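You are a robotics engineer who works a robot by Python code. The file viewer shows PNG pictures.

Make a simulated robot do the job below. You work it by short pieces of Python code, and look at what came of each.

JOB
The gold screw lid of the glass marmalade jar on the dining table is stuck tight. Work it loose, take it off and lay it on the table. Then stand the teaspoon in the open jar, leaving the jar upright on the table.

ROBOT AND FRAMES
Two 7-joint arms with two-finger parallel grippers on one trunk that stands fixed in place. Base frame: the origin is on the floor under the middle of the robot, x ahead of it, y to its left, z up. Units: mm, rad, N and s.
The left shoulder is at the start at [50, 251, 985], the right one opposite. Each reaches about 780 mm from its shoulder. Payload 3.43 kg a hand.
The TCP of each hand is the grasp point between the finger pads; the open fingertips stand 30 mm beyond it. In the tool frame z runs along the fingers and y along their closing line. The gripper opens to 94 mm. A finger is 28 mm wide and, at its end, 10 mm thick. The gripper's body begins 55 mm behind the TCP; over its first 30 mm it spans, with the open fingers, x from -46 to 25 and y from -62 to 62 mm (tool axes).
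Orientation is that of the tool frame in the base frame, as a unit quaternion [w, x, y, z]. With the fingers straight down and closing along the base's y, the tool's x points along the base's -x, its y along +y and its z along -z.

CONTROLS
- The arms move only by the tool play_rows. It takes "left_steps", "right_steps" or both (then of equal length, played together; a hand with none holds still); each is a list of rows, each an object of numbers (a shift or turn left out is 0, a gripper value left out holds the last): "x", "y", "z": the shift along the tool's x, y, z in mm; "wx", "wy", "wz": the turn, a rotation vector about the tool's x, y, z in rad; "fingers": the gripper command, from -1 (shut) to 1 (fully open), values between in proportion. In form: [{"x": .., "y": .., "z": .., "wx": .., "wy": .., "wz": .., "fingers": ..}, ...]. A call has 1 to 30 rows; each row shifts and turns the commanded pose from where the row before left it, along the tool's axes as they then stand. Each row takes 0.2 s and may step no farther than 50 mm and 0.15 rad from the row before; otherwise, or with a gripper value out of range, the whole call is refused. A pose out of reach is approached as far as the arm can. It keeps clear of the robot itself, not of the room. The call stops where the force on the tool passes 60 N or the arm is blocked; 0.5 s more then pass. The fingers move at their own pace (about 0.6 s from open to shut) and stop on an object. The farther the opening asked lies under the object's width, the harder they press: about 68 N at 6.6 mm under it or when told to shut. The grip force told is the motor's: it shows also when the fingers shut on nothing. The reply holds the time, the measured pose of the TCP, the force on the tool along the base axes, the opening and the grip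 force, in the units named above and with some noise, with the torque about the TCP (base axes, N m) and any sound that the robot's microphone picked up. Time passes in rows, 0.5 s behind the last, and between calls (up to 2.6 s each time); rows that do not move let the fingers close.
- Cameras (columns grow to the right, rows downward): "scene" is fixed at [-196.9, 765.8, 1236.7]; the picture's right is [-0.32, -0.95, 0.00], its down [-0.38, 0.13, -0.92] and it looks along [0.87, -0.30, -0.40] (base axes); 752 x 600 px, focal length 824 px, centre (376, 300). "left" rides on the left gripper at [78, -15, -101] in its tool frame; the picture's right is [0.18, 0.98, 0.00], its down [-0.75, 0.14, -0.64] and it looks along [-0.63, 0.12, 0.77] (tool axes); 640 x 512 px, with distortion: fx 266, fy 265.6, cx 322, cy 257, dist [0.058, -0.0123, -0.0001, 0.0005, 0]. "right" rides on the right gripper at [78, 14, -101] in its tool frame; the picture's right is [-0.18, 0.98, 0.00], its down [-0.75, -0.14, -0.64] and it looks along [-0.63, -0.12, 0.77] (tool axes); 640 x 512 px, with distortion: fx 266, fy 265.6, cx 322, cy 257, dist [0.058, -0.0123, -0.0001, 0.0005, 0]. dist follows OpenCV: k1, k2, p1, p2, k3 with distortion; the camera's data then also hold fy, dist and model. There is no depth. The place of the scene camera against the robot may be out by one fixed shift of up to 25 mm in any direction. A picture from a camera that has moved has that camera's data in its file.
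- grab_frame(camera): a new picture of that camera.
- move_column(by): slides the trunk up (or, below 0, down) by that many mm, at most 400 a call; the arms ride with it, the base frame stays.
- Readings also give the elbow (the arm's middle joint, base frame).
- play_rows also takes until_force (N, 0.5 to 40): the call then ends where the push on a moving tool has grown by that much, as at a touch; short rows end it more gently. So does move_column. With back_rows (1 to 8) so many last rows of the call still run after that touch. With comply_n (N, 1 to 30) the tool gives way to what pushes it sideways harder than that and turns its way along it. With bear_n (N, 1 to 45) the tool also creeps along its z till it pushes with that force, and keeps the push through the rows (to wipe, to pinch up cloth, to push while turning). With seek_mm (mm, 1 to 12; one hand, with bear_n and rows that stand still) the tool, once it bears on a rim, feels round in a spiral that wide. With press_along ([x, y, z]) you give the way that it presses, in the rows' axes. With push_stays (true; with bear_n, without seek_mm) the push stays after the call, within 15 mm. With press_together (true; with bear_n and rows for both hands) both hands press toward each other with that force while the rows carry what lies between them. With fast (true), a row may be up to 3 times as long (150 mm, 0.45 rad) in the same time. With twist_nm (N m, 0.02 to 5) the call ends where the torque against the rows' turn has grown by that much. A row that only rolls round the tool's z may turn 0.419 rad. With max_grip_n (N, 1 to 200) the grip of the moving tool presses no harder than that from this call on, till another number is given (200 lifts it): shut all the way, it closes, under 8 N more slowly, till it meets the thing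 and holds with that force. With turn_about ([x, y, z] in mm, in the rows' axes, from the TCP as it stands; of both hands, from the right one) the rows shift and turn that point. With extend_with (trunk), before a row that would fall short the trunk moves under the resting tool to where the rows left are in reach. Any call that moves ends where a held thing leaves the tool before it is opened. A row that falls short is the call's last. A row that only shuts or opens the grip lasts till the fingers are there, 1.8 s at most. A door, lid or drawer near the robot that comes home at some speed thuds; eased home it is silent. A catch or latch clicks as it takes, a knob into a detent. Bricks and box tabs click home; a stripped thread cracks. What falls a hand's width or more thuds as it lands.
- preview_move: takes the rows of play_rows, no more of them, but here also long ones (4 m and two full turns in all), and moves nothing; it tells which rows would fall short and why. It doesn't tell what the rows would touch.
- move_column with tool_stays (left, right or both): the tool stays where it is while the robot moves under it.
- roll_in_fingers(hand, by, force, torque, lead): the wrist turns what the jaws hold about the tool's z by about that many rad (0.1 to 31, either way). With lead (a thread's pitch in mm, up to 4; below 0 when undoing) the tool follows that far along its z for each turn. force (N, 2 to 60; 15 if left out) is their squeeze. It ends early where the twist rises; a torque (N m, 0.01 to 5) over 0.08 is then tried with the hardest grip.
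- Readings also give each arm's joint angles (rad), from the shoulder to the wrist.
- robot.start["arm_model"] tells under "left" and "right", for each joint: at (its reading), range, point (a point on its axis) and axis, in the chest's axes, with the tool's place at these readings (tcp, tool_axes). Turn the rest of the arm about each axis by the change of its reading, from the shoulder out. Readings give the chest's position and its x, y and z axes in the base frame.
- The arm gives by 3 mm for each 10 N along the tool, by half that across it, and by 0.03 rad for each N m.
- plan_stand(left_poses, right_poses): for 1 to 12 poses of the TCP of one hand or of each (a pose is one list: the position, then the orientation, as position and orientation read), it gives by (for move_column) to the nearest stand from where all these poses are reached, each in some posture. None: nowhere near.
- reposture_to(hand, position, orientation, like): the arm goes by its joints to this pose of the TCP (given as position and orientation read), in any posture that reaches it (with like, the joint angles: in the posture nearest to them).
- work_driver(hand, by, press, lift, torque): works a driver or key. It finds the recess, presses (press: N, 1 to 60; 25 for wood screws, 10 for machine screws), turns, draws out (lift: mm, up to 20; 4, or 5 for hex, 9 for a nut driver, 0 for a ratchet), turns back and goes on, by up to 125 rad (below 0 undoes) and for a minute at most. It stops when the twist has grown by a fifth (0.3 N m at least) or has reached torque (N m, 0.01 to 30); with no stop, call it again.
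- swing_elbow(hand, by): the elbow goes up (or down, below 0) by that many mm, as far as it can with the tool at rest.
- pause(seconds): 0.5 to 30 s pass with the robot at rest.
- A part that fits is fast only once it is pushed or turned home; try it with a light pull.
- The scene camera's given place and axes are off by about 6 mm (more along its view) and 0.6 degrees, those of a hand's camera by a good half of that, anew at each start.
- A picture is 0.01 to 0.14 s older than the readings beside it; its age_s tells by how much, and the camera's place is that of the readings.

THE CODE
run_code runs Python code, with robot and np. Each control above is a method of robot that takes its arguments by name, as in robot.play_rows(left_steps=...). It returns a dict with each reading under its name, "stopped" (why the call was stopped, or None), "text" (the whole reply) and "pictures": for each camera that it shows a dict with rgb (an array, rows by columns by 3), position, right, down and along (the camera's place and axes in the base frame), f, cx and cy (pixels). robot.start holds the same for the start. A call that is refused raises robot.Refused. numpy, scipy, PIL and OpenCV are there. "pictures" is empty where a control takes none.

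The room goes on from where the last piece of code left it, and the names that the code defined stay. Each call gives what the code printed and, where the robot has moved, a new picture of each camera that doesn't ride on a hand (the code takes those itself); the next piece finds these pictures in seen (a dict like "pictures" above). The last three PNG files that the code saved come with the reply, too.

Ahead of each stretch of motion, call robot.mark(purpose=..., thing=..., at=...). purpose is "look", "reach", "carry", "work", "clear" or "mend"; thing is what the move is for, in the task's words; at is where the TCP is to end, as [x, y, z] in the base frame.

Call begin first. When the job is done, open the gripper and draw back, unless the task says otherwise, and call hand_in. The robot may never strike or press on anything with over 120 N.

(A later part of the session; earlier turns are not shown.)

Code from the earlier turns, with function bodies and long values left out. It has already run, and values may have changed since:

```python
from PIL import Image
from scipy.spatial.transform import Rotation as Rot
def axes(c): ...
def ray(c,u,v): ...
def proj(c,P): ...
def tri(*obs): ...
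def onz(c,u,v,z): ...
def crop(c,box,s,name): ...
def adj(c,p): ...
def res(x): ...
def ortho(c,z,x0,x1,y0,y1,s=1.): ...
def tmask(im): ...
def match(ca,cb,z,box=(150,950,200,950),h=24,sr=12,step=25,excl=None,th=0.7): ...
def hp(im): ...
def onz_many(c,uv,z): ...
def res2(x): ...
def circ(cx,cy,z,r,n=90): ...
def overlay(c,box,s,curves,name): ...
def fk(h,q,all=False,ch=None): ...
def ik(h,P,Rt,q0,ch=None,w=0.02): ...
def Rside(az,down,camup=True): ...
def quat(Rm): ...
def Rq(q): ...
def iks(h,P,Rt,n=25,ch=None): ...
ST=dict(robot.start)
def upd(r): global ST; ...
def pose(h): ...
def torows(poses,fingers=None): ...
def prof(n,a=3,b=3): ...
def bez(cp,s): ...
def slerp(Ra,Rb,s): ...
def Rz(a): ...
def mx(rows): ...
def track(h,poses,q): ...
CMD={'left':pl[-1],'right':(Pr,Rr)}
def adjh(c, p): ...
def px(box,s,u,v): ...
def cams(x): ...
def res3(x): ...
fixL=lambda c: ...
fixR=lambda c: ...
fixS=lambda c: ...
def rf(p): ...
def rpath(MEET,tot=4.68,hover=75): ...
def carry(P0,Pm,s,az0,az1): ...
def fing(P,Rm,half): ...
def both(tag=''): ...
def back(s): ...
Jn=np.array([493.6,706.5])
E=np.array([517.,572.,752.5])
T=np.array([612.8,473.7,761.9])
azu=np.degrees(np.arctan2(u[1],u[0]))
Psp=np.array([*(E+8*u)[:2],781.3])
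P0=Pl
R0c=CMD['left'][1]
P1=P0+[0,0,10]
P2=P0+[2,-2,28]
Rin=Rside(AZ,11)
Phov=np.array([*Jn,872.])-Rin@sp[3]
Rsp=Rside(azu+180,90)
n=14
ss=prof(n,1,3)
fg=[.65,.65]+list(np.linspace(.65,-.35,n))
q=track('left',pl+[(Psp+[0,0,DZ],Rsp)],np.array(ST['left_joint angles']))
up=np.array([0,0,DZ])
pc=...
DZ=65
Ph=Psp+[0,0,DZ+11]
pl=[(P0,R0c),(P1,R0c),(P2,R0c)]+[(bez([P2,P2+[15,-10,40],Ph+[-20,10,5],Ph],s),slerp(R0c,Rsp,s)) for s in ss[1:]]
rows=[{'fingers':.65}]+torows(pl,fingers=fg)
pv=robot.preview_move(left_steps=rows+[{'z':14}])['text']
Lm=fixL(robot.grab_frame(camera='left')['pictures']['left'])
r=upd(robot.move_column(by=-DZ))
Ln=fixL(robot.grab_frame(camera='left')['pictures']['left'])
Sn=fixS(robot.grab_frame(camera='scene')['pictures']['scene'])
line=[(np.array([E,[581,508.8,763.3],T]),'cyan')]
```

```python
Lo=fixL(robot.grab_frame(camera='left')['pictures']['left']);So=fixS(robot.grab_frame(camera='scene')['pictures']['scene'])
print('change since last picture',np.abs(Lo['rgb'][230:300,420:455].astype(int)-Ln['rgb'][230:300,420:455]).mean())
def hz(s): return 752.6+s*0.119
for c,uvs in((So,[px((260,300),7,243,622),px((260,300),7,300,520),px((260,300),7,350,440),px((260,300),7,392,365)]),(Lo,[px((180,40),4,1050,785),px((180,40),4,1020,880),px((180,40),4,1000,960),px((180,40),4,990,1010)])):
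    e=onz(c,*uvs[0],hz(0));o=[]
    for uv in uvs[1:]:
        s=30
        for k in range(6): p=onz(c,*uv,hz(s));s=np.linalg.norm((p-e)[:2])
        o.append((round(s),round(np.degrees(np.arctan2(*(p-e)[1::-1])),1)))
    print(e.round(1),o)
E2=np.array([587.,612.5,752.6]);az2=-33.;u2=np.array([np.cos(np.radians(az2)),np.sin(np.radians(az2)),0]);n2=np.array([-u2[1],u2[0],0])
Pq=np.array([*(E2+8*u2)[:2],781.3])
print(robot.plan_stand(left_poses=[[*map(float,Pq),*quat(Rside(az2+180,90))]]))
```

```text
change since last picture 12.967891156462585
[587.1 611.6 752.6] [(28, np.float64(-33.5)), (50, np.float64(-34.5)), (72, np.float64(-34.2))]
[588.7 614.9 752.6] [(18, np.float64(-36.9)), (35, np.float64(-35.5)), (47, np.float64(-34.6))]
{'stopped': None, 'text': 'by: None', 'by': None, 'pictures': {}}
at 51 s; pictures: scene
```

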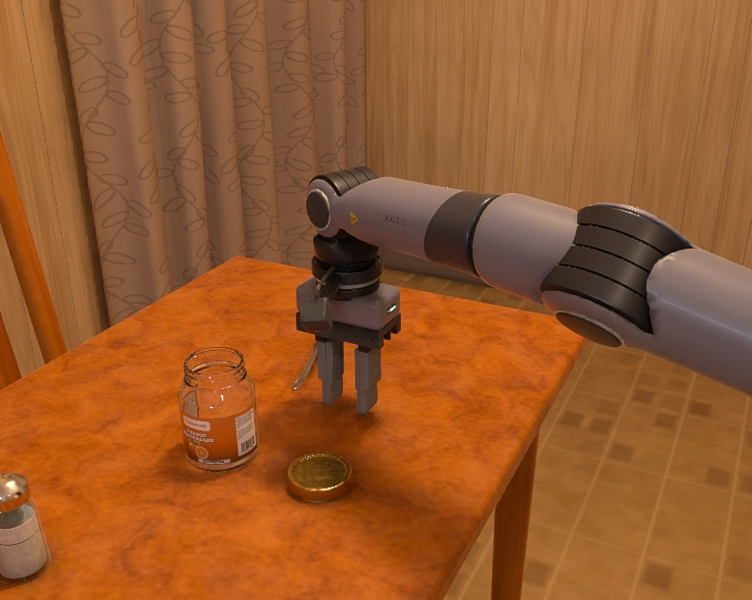

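```python
E2=np.array([587.3,612.5,752.6]);az2=-34.2;u2=np.array([np.cos(np.radians(az2)),np.sin(np.radians(az2)),0]);n2=np.array([-u2[1],u2[0],0])
def Rpush(b,a):
    Rv=Rside(az2+180,90)
    return Rot.from_rotvec(u2*np.radians(b)).as_matrix()@Rot.from_rotvec(-n2*np.radians(a)).as_matrix()@Rv
Kt=np.array([0,-11,30.])
Rp=Rpush(39,7);print(Rp[:,2]@u2,Rp[:,2]@n2)
K0=E2+72*u2+17*n2;K0[2]=756.5
dd=np.array([np.cos(np.radians(229)),np.sin(np.radians(229)),0]);K1=K0+112*dd
Pc,Rc0=CMD['left'];Kc=Pc+Rc0@Kt
Khov=K0+[0,0,22]
n=9;ss=prof(n,1,2)
p1=[]
for s in ss:
    Rm=slerp(Rc0,Rp,s);K=bez([Kc,Kc+[10,0,28],Khov-25*n2+[0,0,14],Khov],s);p1.append((K-Rm@Kt,Rm))
p2=[(K0+[0,0,z]-Rp@Kt,Rp) for z in (22,12,4,0)]
p3=[]
for s in prof(10,2,2):
    Rm=Rpush(39-29*s,7-4*s);p3.append((K0+(K1-K0)*s-Rm@Kt,Rm))
CH=np.array([0,0,919.])
track('left',p1+p2+p3,np.array(ST['left_joint angles']))
rows1=torows(p1,fingers=np.linspace(-.45,-1,n));print(mx(rows1))
print(robot.preview_move(left_steps=rows1+torows(p2)+torows(p3))['text'])
print(np.array([P+Rm@Kt for P,Rm in p1]).round(0),K1)
print('cam-jar',min(np.linalg.norm((P+Rm@[88,-15,-108])[:2]-Jn) for P,Rm in p1+p2+p3))
```

```text
0.12186934340514743 0.624629532285928
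0 [-1.14  2.38  0.57  0.6   2.31 -1.48 -1.16] 0.0 [259. 450. 996.] [523. 566. 982.]
3 [-1.02  2.38  0.51  0.78  2.2  -1.24 -0.97] 0.0 [ 248.  450. 1021.] [523. 536. 999.]
6 [-1.15  2.51  0.51  0.62  2.14 -1.01 -0.85] 0.0 [ 281.  419. 1004.] [556. 507. 984.]
9 [-1.15  2.57  0.32  0.67  2.14 -0.76 -0.67] 1.3 [ 289.  408. 1005.] [560. 494. 955.]
12 [-1.15  2.57  0.27  0.73  2.15 -0.7  -0.63] 3.9 [ 288.  409. 1004.] [556. 494. 937.]
15 [-1.15  2.57  0.27  0.73  2.17 -0.71 -0.64] 3.6 [ 288.  409. 1004.] [556. 493. 936.]
18 [-1.14  2.56  0.34  0.71  2.26 -0.91 -0.73] 0.0 [ 286.  410. 1008.] [559. 489. 955.]
21 [-1.11  2.54  0.39  0.72  2.35 -1.1  -0.77] 0.0 [ 282.  412. 1014.] [558. 486. 969.]
24 [-1.11  2.54  0.42  0.72  2.4  -1.22 -0.79] 0.0 [ 281.  413. 1014.] [558. 485. 975.]
(np.float64(23.61670910118512), np.float64(0.09426398782143688))
left hand would fall short: row 11 (row 11: joint 1, 2 at its end (1 is at the shoulder); short by 9.0 mm and 0.0 rad; another posture of the arm reaches the last pose; with extend_with the robot looks for a place from which the rows are in reach)
[[515. 559. 762.]
 [518. 559. 768.]
 [532. 559. 776.]
 [553. 561. 782.]
 [578. 564. 786.]
 [603. 567. 787.]
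 [627. 572. 786.]
 [646. 579. 783.]
 [654. 583. 780.]
 [656. 586. 778.]] [582.9266 501.5629 756.5   ]
cam-jar 97.73186297285665
at 51 s; pictures: scene
```

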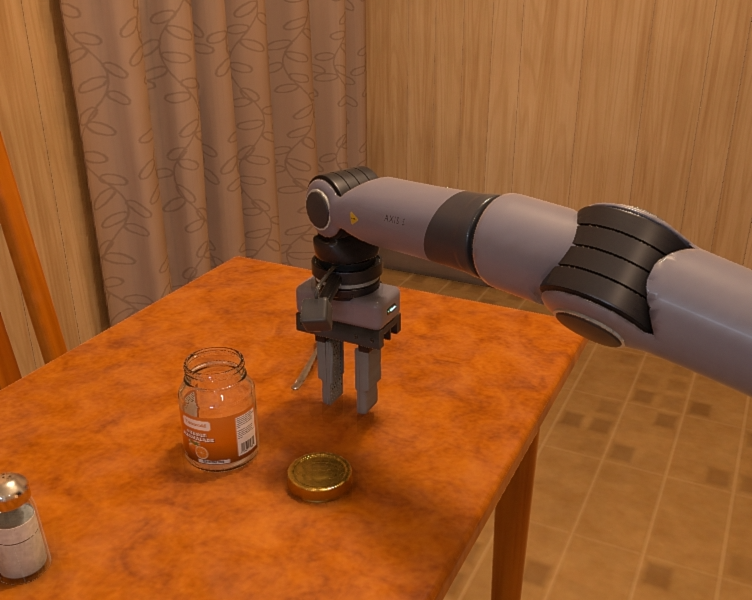

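```python
A=10;B=39;DZ2=35
Rp=Rpush(B,A);K0[2]=757.0;K1=K0+112*dd
Khov=K0+[0,0,DZ2]
p1=[]
for s in ss:
    Rm=slerp(Rc0,Rp,s);K=bez([Kc,Kc+[10,0,28],Khov-25*n2+[0,0,6],Khov],s);p1.append((K-Rm@Kt,Rm))
def drag(K0,K1,dz=0):
    out=[]
    for s in prof(10,2,2):
        Rm=Rpush(B-29*s,A-6*s);out.append((K0+(K1-K0)*s-Rm@Kt+[0,0,dz],Rm))
    return out
p3=drag(K0,K1,DZ2)
track('left',p1+p3,np.array(ST['left_joint angles']))
rows1=torows(p1,fingers=np.linspace(-.45,-1,n));print(mx(rows1))
print(robot.preview_move(left_steps=rows1+torows(p3))['text'])
for P,Rm in drag(K0,K1)[::3]:
    print('lowest tip',min((P+Rm@[x,y,30])[2] for x in(-14,14) for y in(-11,11)).round(1),'body',min((P+Rm@[x,y,-55])[2] for x in(-46,25) for y in(-62,62)).round(1))
```

```text
0 [-1.14  2.38  0.57  0.6   2.31 -1.48 -1.16] 0.0 [259. 450. 996.] [523. 566. 982.]
3 [-1.01  2.37  0.52  0.79  2.2  -1.24 -0.98] 0.0 [ 245.  453. 1021.] [ 520.  538. 1000.]
6 [-1.12  2.48  0.52  0.65  2.14 -1.   -0.87] 0.0 [ 274.  426. 1009.] [549. 512. 991.]
9 [-1.13  2.5   0.44  0.7   2.04 -0.78 -0.69] 0.0 [ 279.  421. 1007.] [553. 502. 967.]
12 [-1.11  2.5   0.46  0.71  2.07 -0.85 -0.71] 0.0 [ 276.  422. 1011.] [552. 499. 975.]
15 [-1.08  2.5   0.5   0.72  2.16 -1.05 -0.75] 0.0 [ 273.  422. 1019.] [552. 492. 995.]
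18 [-1.07  2.5   0.54  0.7   2.25 -1.25 -0.77] 0.0 [ 274.  420. 1021.] [ 554.  488. 1008.]
20 [-1.08  2.51  0.56  0.69  2.28 -1.31 -0.78] 0.0 [ 275.  419. 1020.] [ 555.  488. 1010.]
(np.float64(23.64870070818268), np.float64(0.09499111221582786))
every row is in reach
lowest tip 755.1 body 786.6
lowest tip 755.2 body 798.5
lowest tip 755.6 body 815.2
lowest tip 756.0 body 828.4
at 51 s; pictures: scene
```

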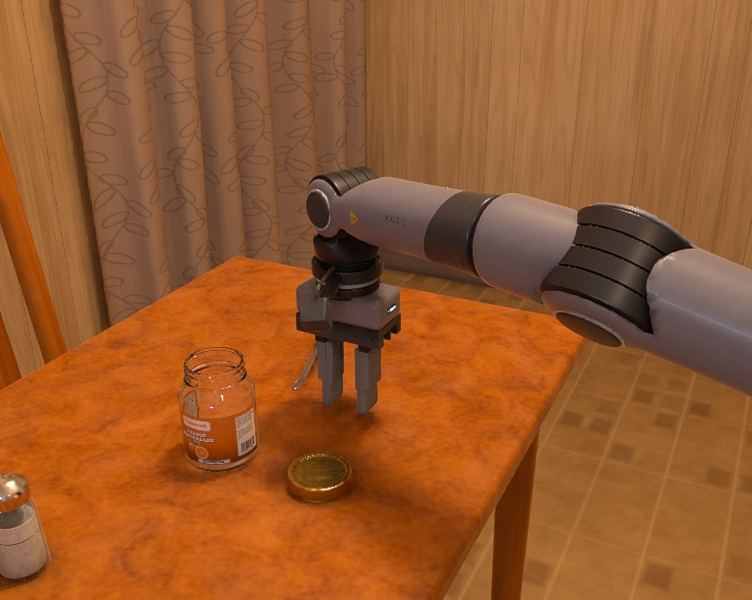

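```python
robot.mark(purpose='mend',thing='teaspoon',at=[float(v) for v in drag(K0,K1)[-1][0]])
r=upd(robot.play_rows(left_steps=rows1));print(r['text'],r['stopped']);CMD['left']=p1[-1]
Pl,Rl=pose('left');print('K',Pl+Rl@Kt,Khov)
Lp=fixL(robot.grab_frame(camera='left')['pictures']['left']);Sp=fixS(robot.grab_frame(camera='scene')['pictures']['scene'])
def spline(E,u): return np.array([E,E+90*u+[0,0,10.7],E+137*u+[0,0,9.3]])
tipd=np.array([Pl+Rl@[x,-11,30]-[0,0,DZ2] for x in(-14,14)])
cv=[(spline(E2,u2),'cyan'),(tipd,'lime')]
overlay(Lp,(0,0,640,512),2,cv,'l0.png');overlay(Sp,(260,280,420,420),6,cv,'s0.png')
```

```text
clock: 53.3
left_position: [646.3, 580.8, 822.9]
left_orientation: [0.177, 0.306, 0.888, 0.293]
left_force: [1.0, 0.1, 0.5]
left_ft_torque: [0.03, 0.02, -0.02]
left_opening: 0.1
left_grasp_force: 0.1
left_joint angles: [-1.129, 2.491, 0.471, 0.702, 2.014, -0.782, -0.691]
left_elbow: [275.6, 423.2, 1004.0]
right_position: [406.0, 69.3, 920.7]
right_orientation: [-0.002, -0.474, 0.88, 0.002]
right_force: [0.5, 0.2, 0.2]
right_ft_torque: [-0.01, -0.03, -0.01]
right_opening: 94.1
right_grasp_force: 0.1
right_joint angles: [1.963, -0.122, -1.422, 1.129, -1.25, 1.82, -2.81]
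right_elbow: [319.5, -194.9, 1033.0]
left joints allow a turn about the tool's z of: [2.269, -3.665]
trunk travel left (down, up): [-134.0, 297.0]
chest position: [0.6, -0.2, 918.2]
chest axes: [[1.0, 0.0, 0.0001], [0.0, 1.0, 0.0], [-0.0001, 0.0, 1.0]] None
K [656.2794 586.1205 793.0151] [656.4052 586.0904 792.    ]
at 53 s; pictures: scene, l0.png, s0.png
```

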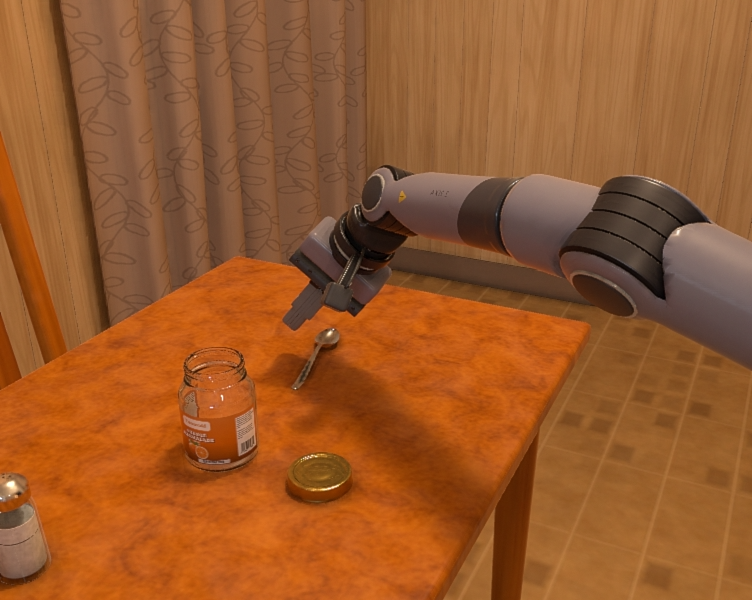

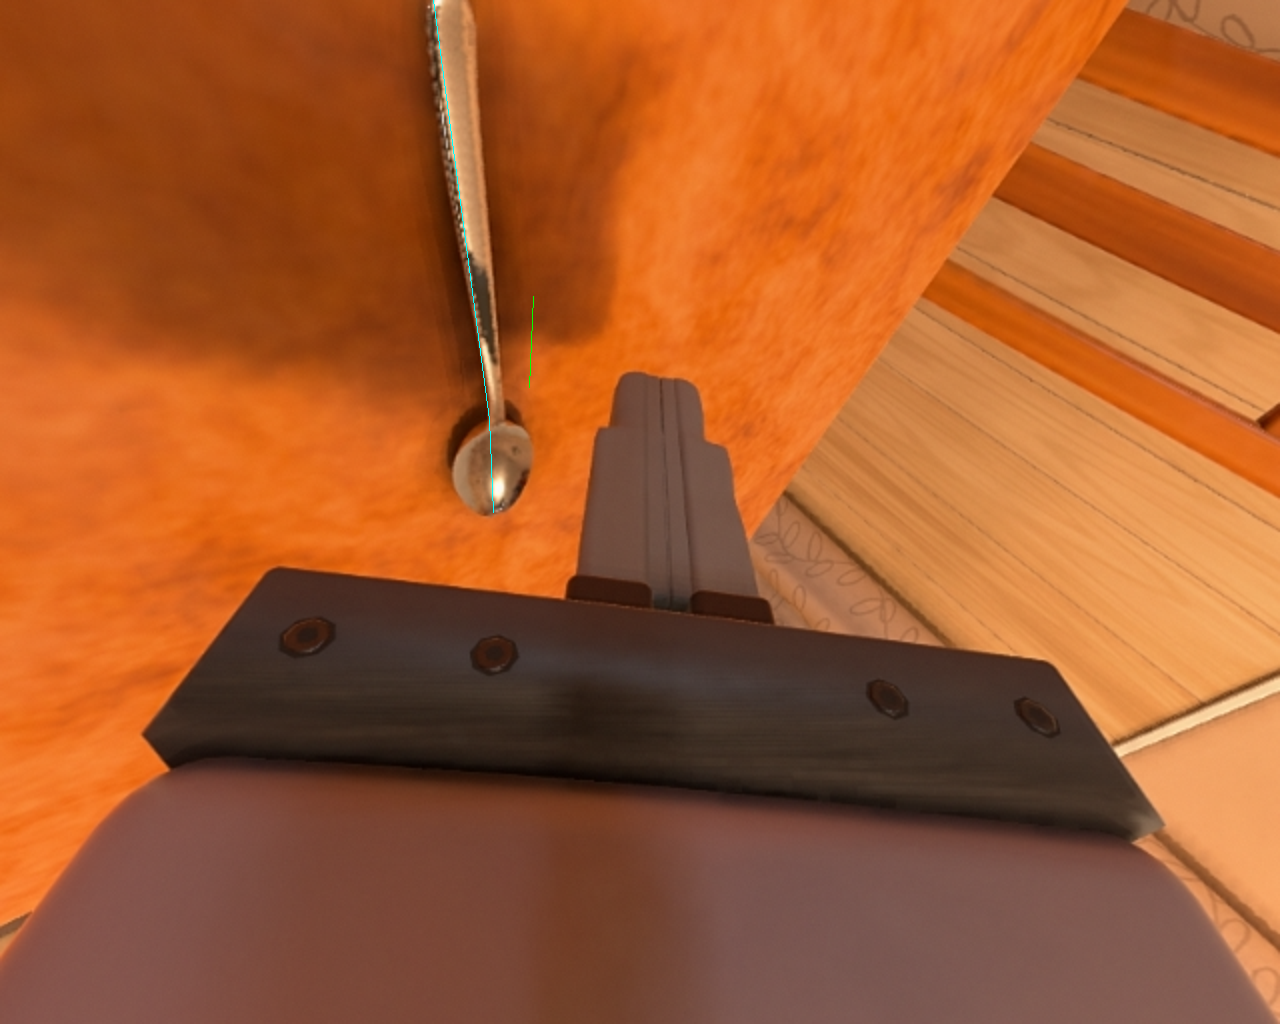

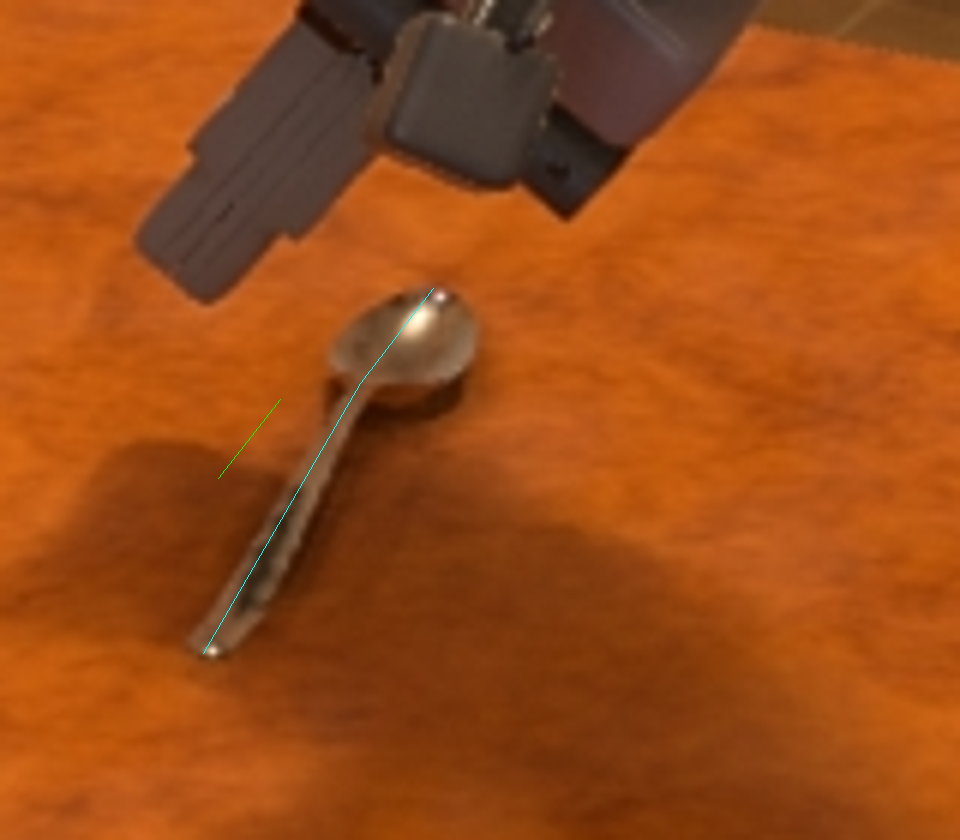

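```python
r=upd(robot.move_column(by=-37));Pl,Rl=pose('left');print('K',Pl+Rl@Kt,ST['left_force'],ST['chest position'],r['stopped'])
CMD['left']=(CMD['left'][0]-[0,0,37],CMD['left'][1]);CH=np.array([0,0,882.])
Sq=fixS(robot.grab_frame(camera='scene')['pictures']['scene']);crop(Sq,(260,280,420,420),6,'s1.png')
Kz=(Pl+Rl@Kt)[2];assert 753.5<Kz<758 and abs(ST['left_force'][2])<3
K0c=CMD['left'][0]+CMD['left'][1]@Kt
p3=drag(K0c,K0c+112*dd+[0,0,-0.5])
r=upd(robot.play_rows(left_steps=torows(p3)));print(r['text'],r['stopped']);CMD['left']=p3[-1]
Pl,Rl=pose('left');print('K',Pl+Rl@Kt)
Lq=fixL(robot.grab_frame(camera='left')['pictures']['left']);Sr=fixS(robot.grab_frame(camera='scene')['pictures']['scene'])
E3=E2+100*dd
cv=[(spline(E3,u2),'cyan')]
overlay(Lq,(0,0,640,512),2,cv,'l0.png');overlay(Sr,(300,320,460,460),6,cv,'s0.png')
```

```text
K [656.1794 587.2205 755.8151] [0.3, 0.6, 0.8] [-0.1, -0.3, 883.7] None
clock: 56.8
left_position: [585.0, 509.1, 786.4]
left_orientation: [0.059, 0.299, 0.95, 0.073]
left_force: [0.8, -0.1, 0.3]
left_ft_torque: [-0.02, -0.01, -0.02]
left_opening: 0.1
left_grasp_force: 0.1
left_joint angles: [-1.087, 2.498, 0.578, 0.684, 2.265, -1.314, -0.787]
left_elbow: [275.7, 418.7, 981.2]
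right_position: [406.0, 69.6, 882.2]
right_orientation: [-0.002, -0.474, 0.88, 0.001]
right_force: [0.5, 0.8, -0.9]
right_ft_torque: [-0.06, 0.0, 0.01]
right_opening: 94.1
right_grasp_force: 0.0
right_joint angles: [1.955, -0.12, -1.419, 1.136, -1.257, 1.819, -2.805]
right_elbow: [322.6, -195.3, 996.5]
left joints allow a turn about the tool's z of: [2.269, -3.84]
trunk travel left (down, up): [-97.0, 334.0]
chest position: [-0.1, -0.3, 883.7]
chest axes: [[1.0, 0.0, -0.0001], [0.0, 1.0, -0.0001], [0.0001, 0.0001, 1.0]] None
K [583.5193 503.2829 755.0158]
at 57 s; pictures: scene, s1.png, l0.png, s0.png
```

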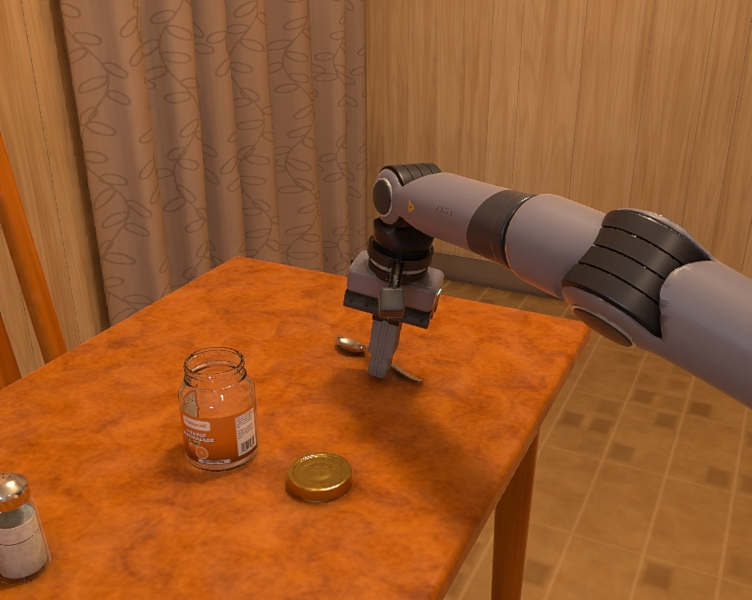

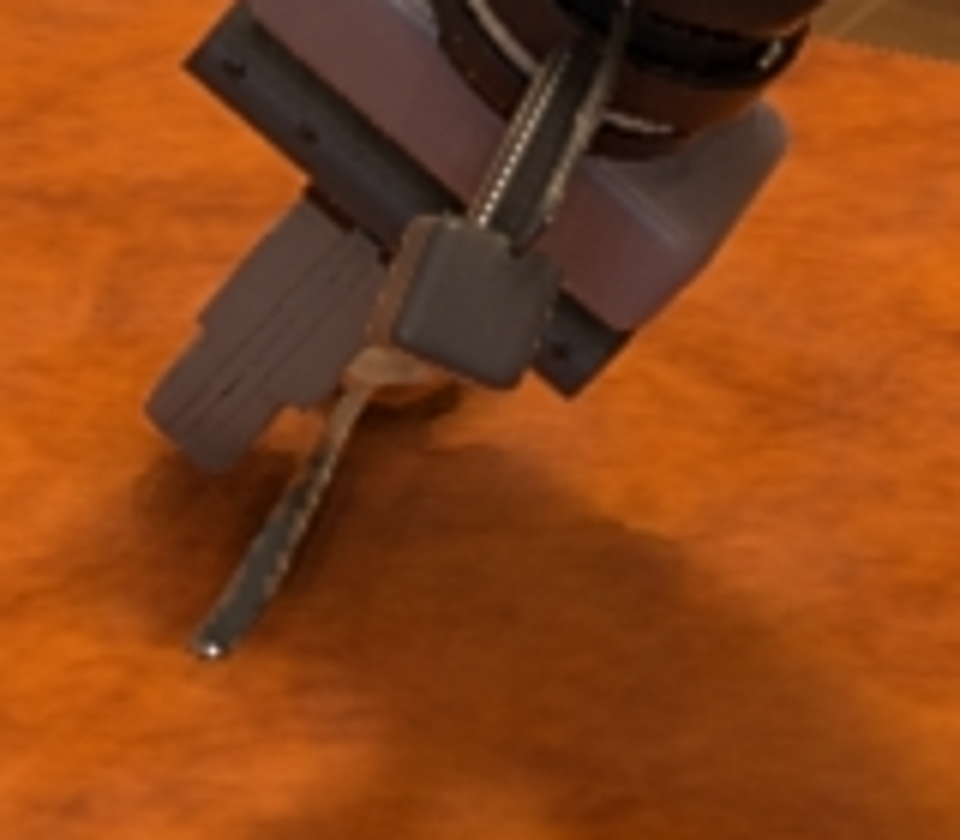

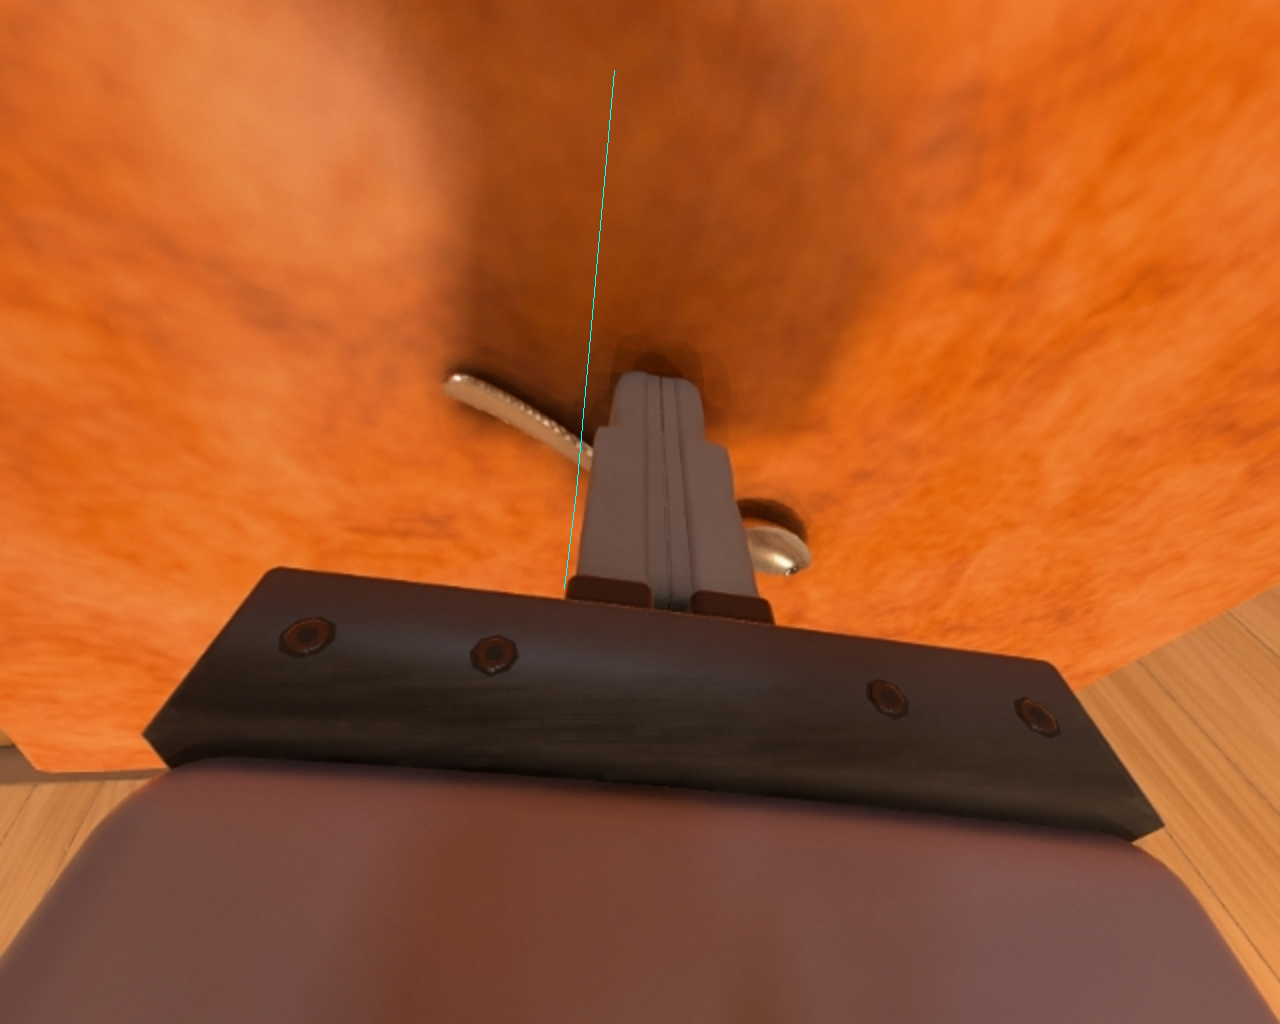

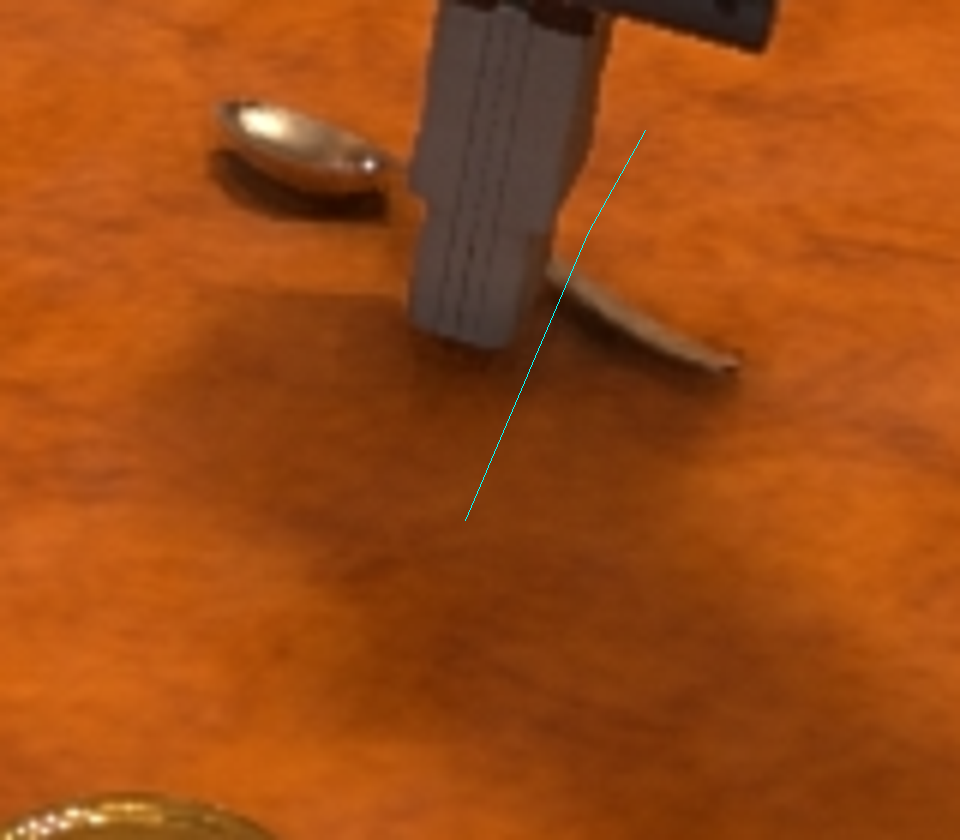

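```python
crop(Lq,(210,170,420,300),7,'l0.png');crop(Sr,(325,325,435,395),12,'s0.png')
print('end',tri((Sr,*px((300,320),6,738,366)),(Lq,446/2-.5,381/2-.5)))
print('end z754',onz(Sr,*px((300,320),6,738,366),754),onz(Lq,446/2-.5,381/2-.5,754))
print('tip',onz(Sr,*px((300,320),6,222,105),762),onz(Lq,806/2-.5,567/2-.5,762))
Image.fromarray(np.hstack([ortho(c,754,530,730,430,630,4) for c in (Sr,Lq)])).save('o.png')
```

```text
end (array([555.9, 472.4, 752.5]), [1.1, 1.1])
end z754 [554.0485 472.1123 754.    ] [555.2718 474.2046 754.    ]
tip [673.8466 537.1999 762.    ] [675.208  538.3398 762.    ]
at 57 s; pictures: l0.png, s0.png, o.png
```

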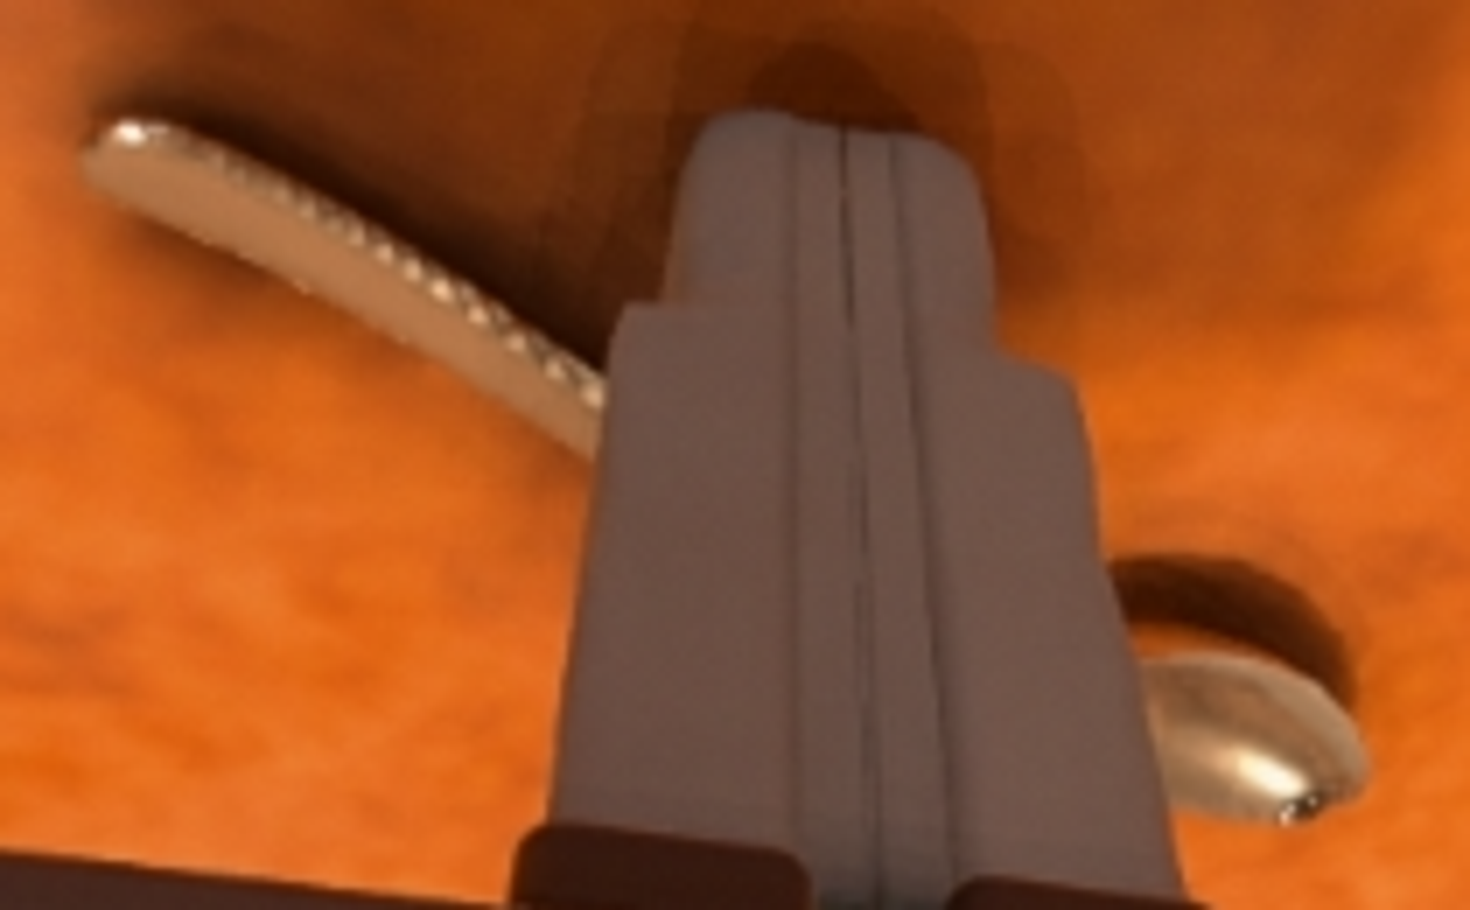

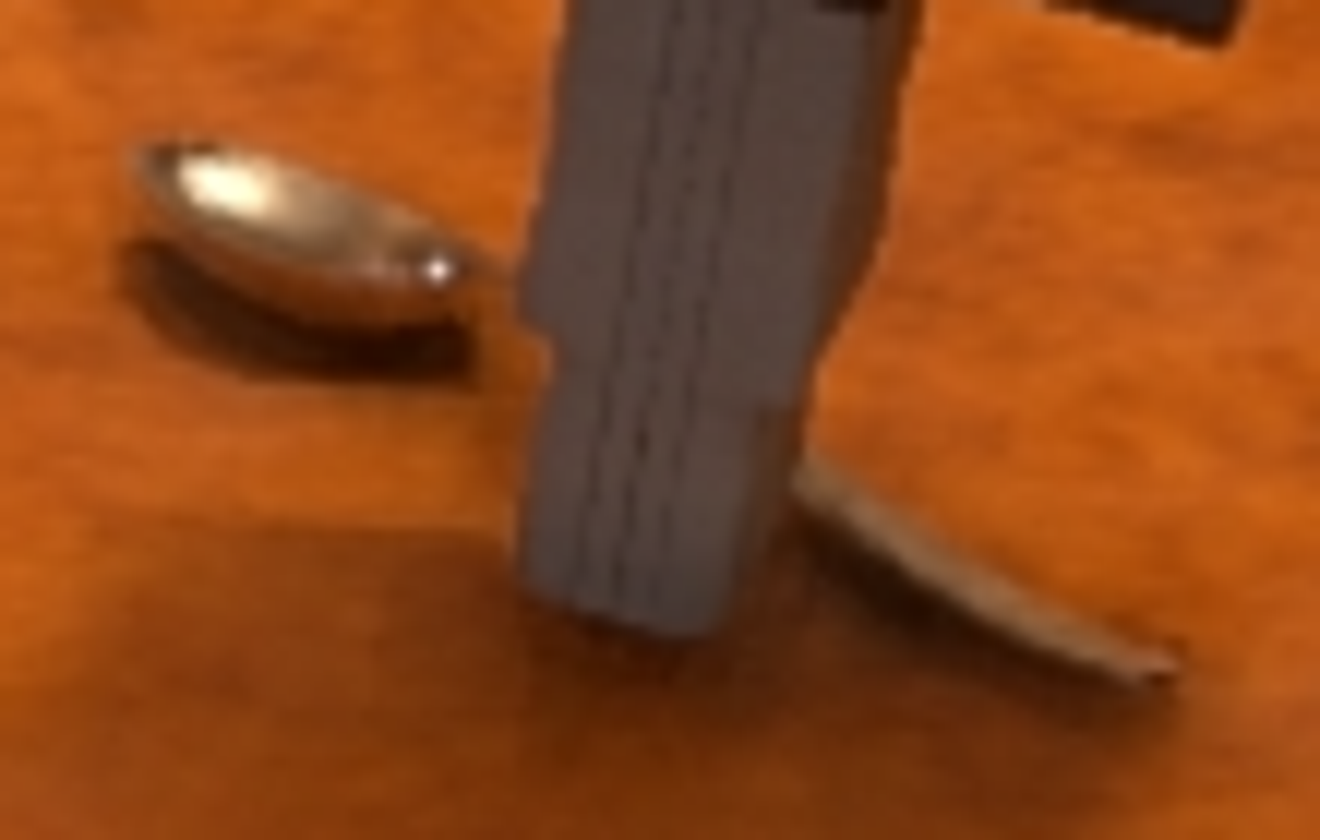

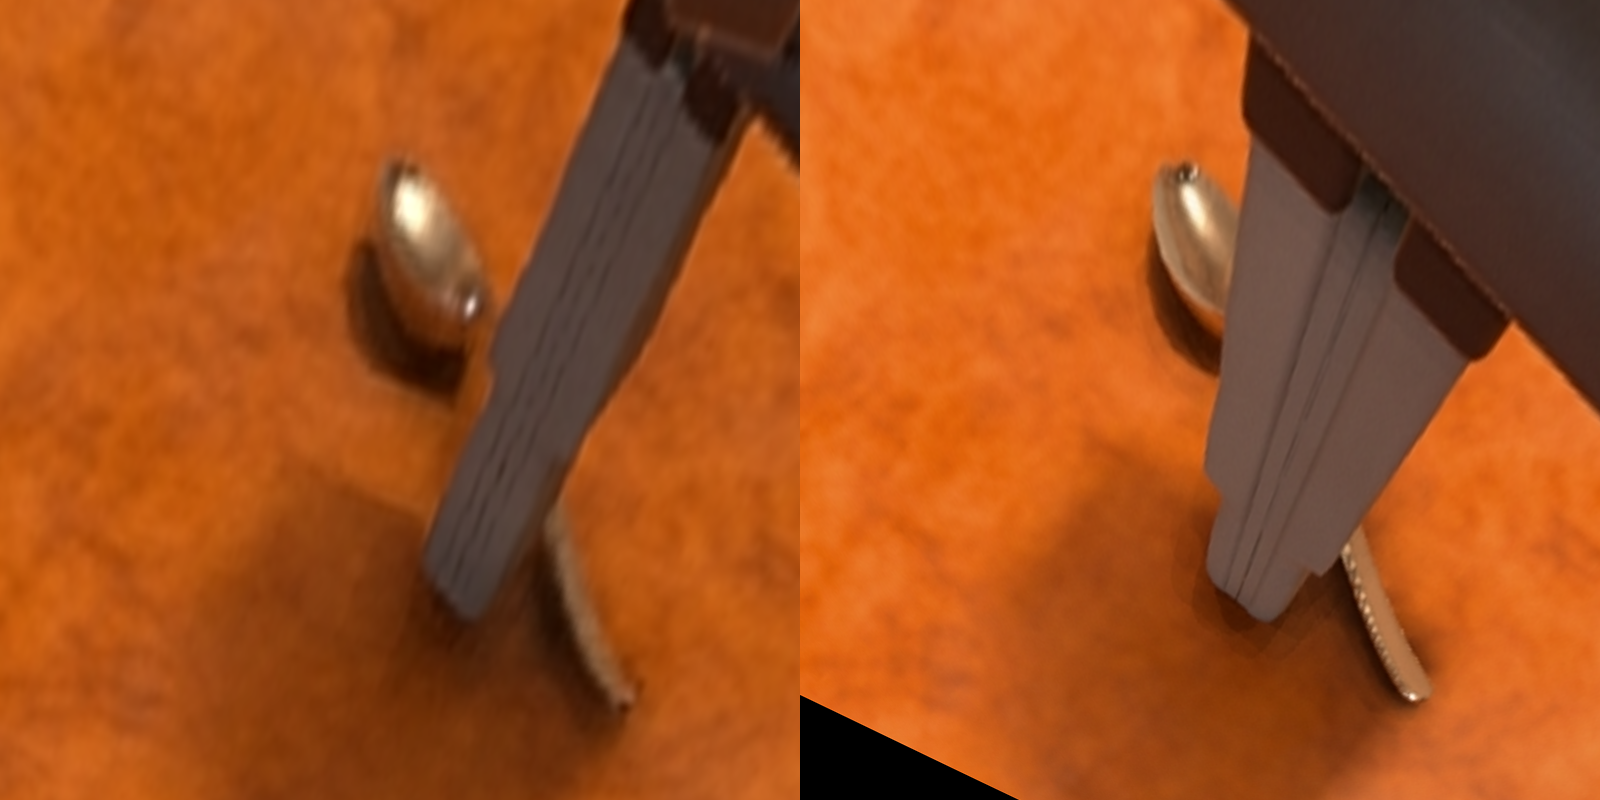

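```python
E3=np.array([555.,472.5,753.]);az3=28.6;u3=np.array([np.cos(np.radians(az3)),np.sin(np.radians(az3)),0]);n3=np.array([-u3[1],u3[0],0])
Rsp=Rside(az3+180,90);Psp=np.array([*(E3+10*u3)[:2],781.3]);Ph=Psp+[0,0,12]
P0,R0c=CMD['left'];P1=P0+5*n3+[0,0,9]
n=9;ss=prof(n,1,2)
pl=[(P0,R0c),(P1,R0c)]+[(bez([P1,P1+[-3,2,24],Ph+[0,0,22],Ph],s),slerp(R0c,Rsp,s)) for s in ss[1:]]
rows=torows(pl,fingers=[-1,-1,-1,-.9,-.75,-.6,-.5,-.4,-.4,-.4]);print(mx(rows),[round(p[2]-30) for p,_ in pl])
track('left',pl+[(Psp,Rsp)],np.array(ST['left_joint angles']))
pv=robot.preview_move(left_steps=rows+[{'z':15}])['text'];print(pv);assert pv.startswith('every row')
robot.mark(purpose='reach',thing='teaspoon',at=[float(v) for v in Psp])
r=upd(robot.play_rows(left_steps=rows));print(r['text'],r['stopped'],Ph);CMD['left']=pl[-1]
Ls=fixL(robot.grab_frame(camera='left')['pictures']['left']);Ss=fixS(robot.grab_frame(camera='scene')['pictures']['scene'])
Pl,Rl=pose('left')
cv=[(spline(E3,u3),'cyan')]+[(np.array([(Pl+Rl@[x,y,30])*[1,1,0]+[0,0,752] for x in(-14,14)]),'lime') for y in(-15.5,15.5)]
overlay(Ls,(230,130,430,330),6,cv,'l0.png');overlay(Ss,(320,300,460,420),8,cv,'s0.png')
```

```text
(np.float64(10.295630465187648), np.float64(0.14886103654079533)) [756, 765, 769, 776, 780, 781, 780, 777, 771, 766, 763]
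0 [-1.08  2.5   0.58  0.69  2.26 -1.32 -0.78] 0.0 [274. 420. 982.] [555. 488. 973.]
3 [-1.08  2.54  0.56  0.6   2.3  -1.41 -0.6 ] 0.0 [279. 412. 985.] [557. 490. 994.]
6 [-1.06  2.57  0.52  0.61  2.36 -1.49 -0.15] 0.0 [281. 405. 991.] [ 560.  478. 1000.]
9 [-1.08  2.57  0.52  0.62  2.41 -1.51  0.25] 0.0 [283. 405. 986.] [563. 476. 986.]
11 [-1.1   2.56  0.52  0.64  2.42 -1.48  0.3 ] 0.0 [284. 407. 981.] [564. 477. 971.]
every row is in reach
clock: 59.2
left_position: [562.4, 479.9, 793.4]
left_orientation: [0.0, -0.248, 0.969, -0.001]
left_force: [-0.9, -0.4, -0.4]
left_ft_torque: [0.01, -0.01, 0.04]
left_opening: 27.9
left_grasp_force: 0.1
left_joint angles: [-1.105, 2.543, 0.6, 0.613, 2.347, -1.532, 0.304]
left_elbow: [280.5, 408.9, 981.7]
right_position: [406.0, 69.6, 882.3]
right_orientation: [-0.002, -0.474, 0.88, 0.002]
right_force: [-0.3, -0.4, 0.2]
right_ft_torque: [0.04, 0.0, 0.03]
right_opening: 94.1
right_grasp_force: 0.1
right_joint angles: [1.958, -0.122, -1.417, 1.131, -1.255, 1.822, -2.808]
right_elbow: [318.0, -196.0, 994.1]
left joints allow a turn about the tool's z of: [3.316, -2.618]
trunk travel left (down, up): [-97.0, 334.0]
chest position: [-0.4, 0.4, 883.3]
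chest axes: [[1.0, 0.0, -0.0001], [0.0, 1.0, -0.0001], [0.0001, 0.0001, 1.0]] None [563.7798 477.2869 793.3   ]
at 59 s; pictures: scene, l0.png, s0.png
```

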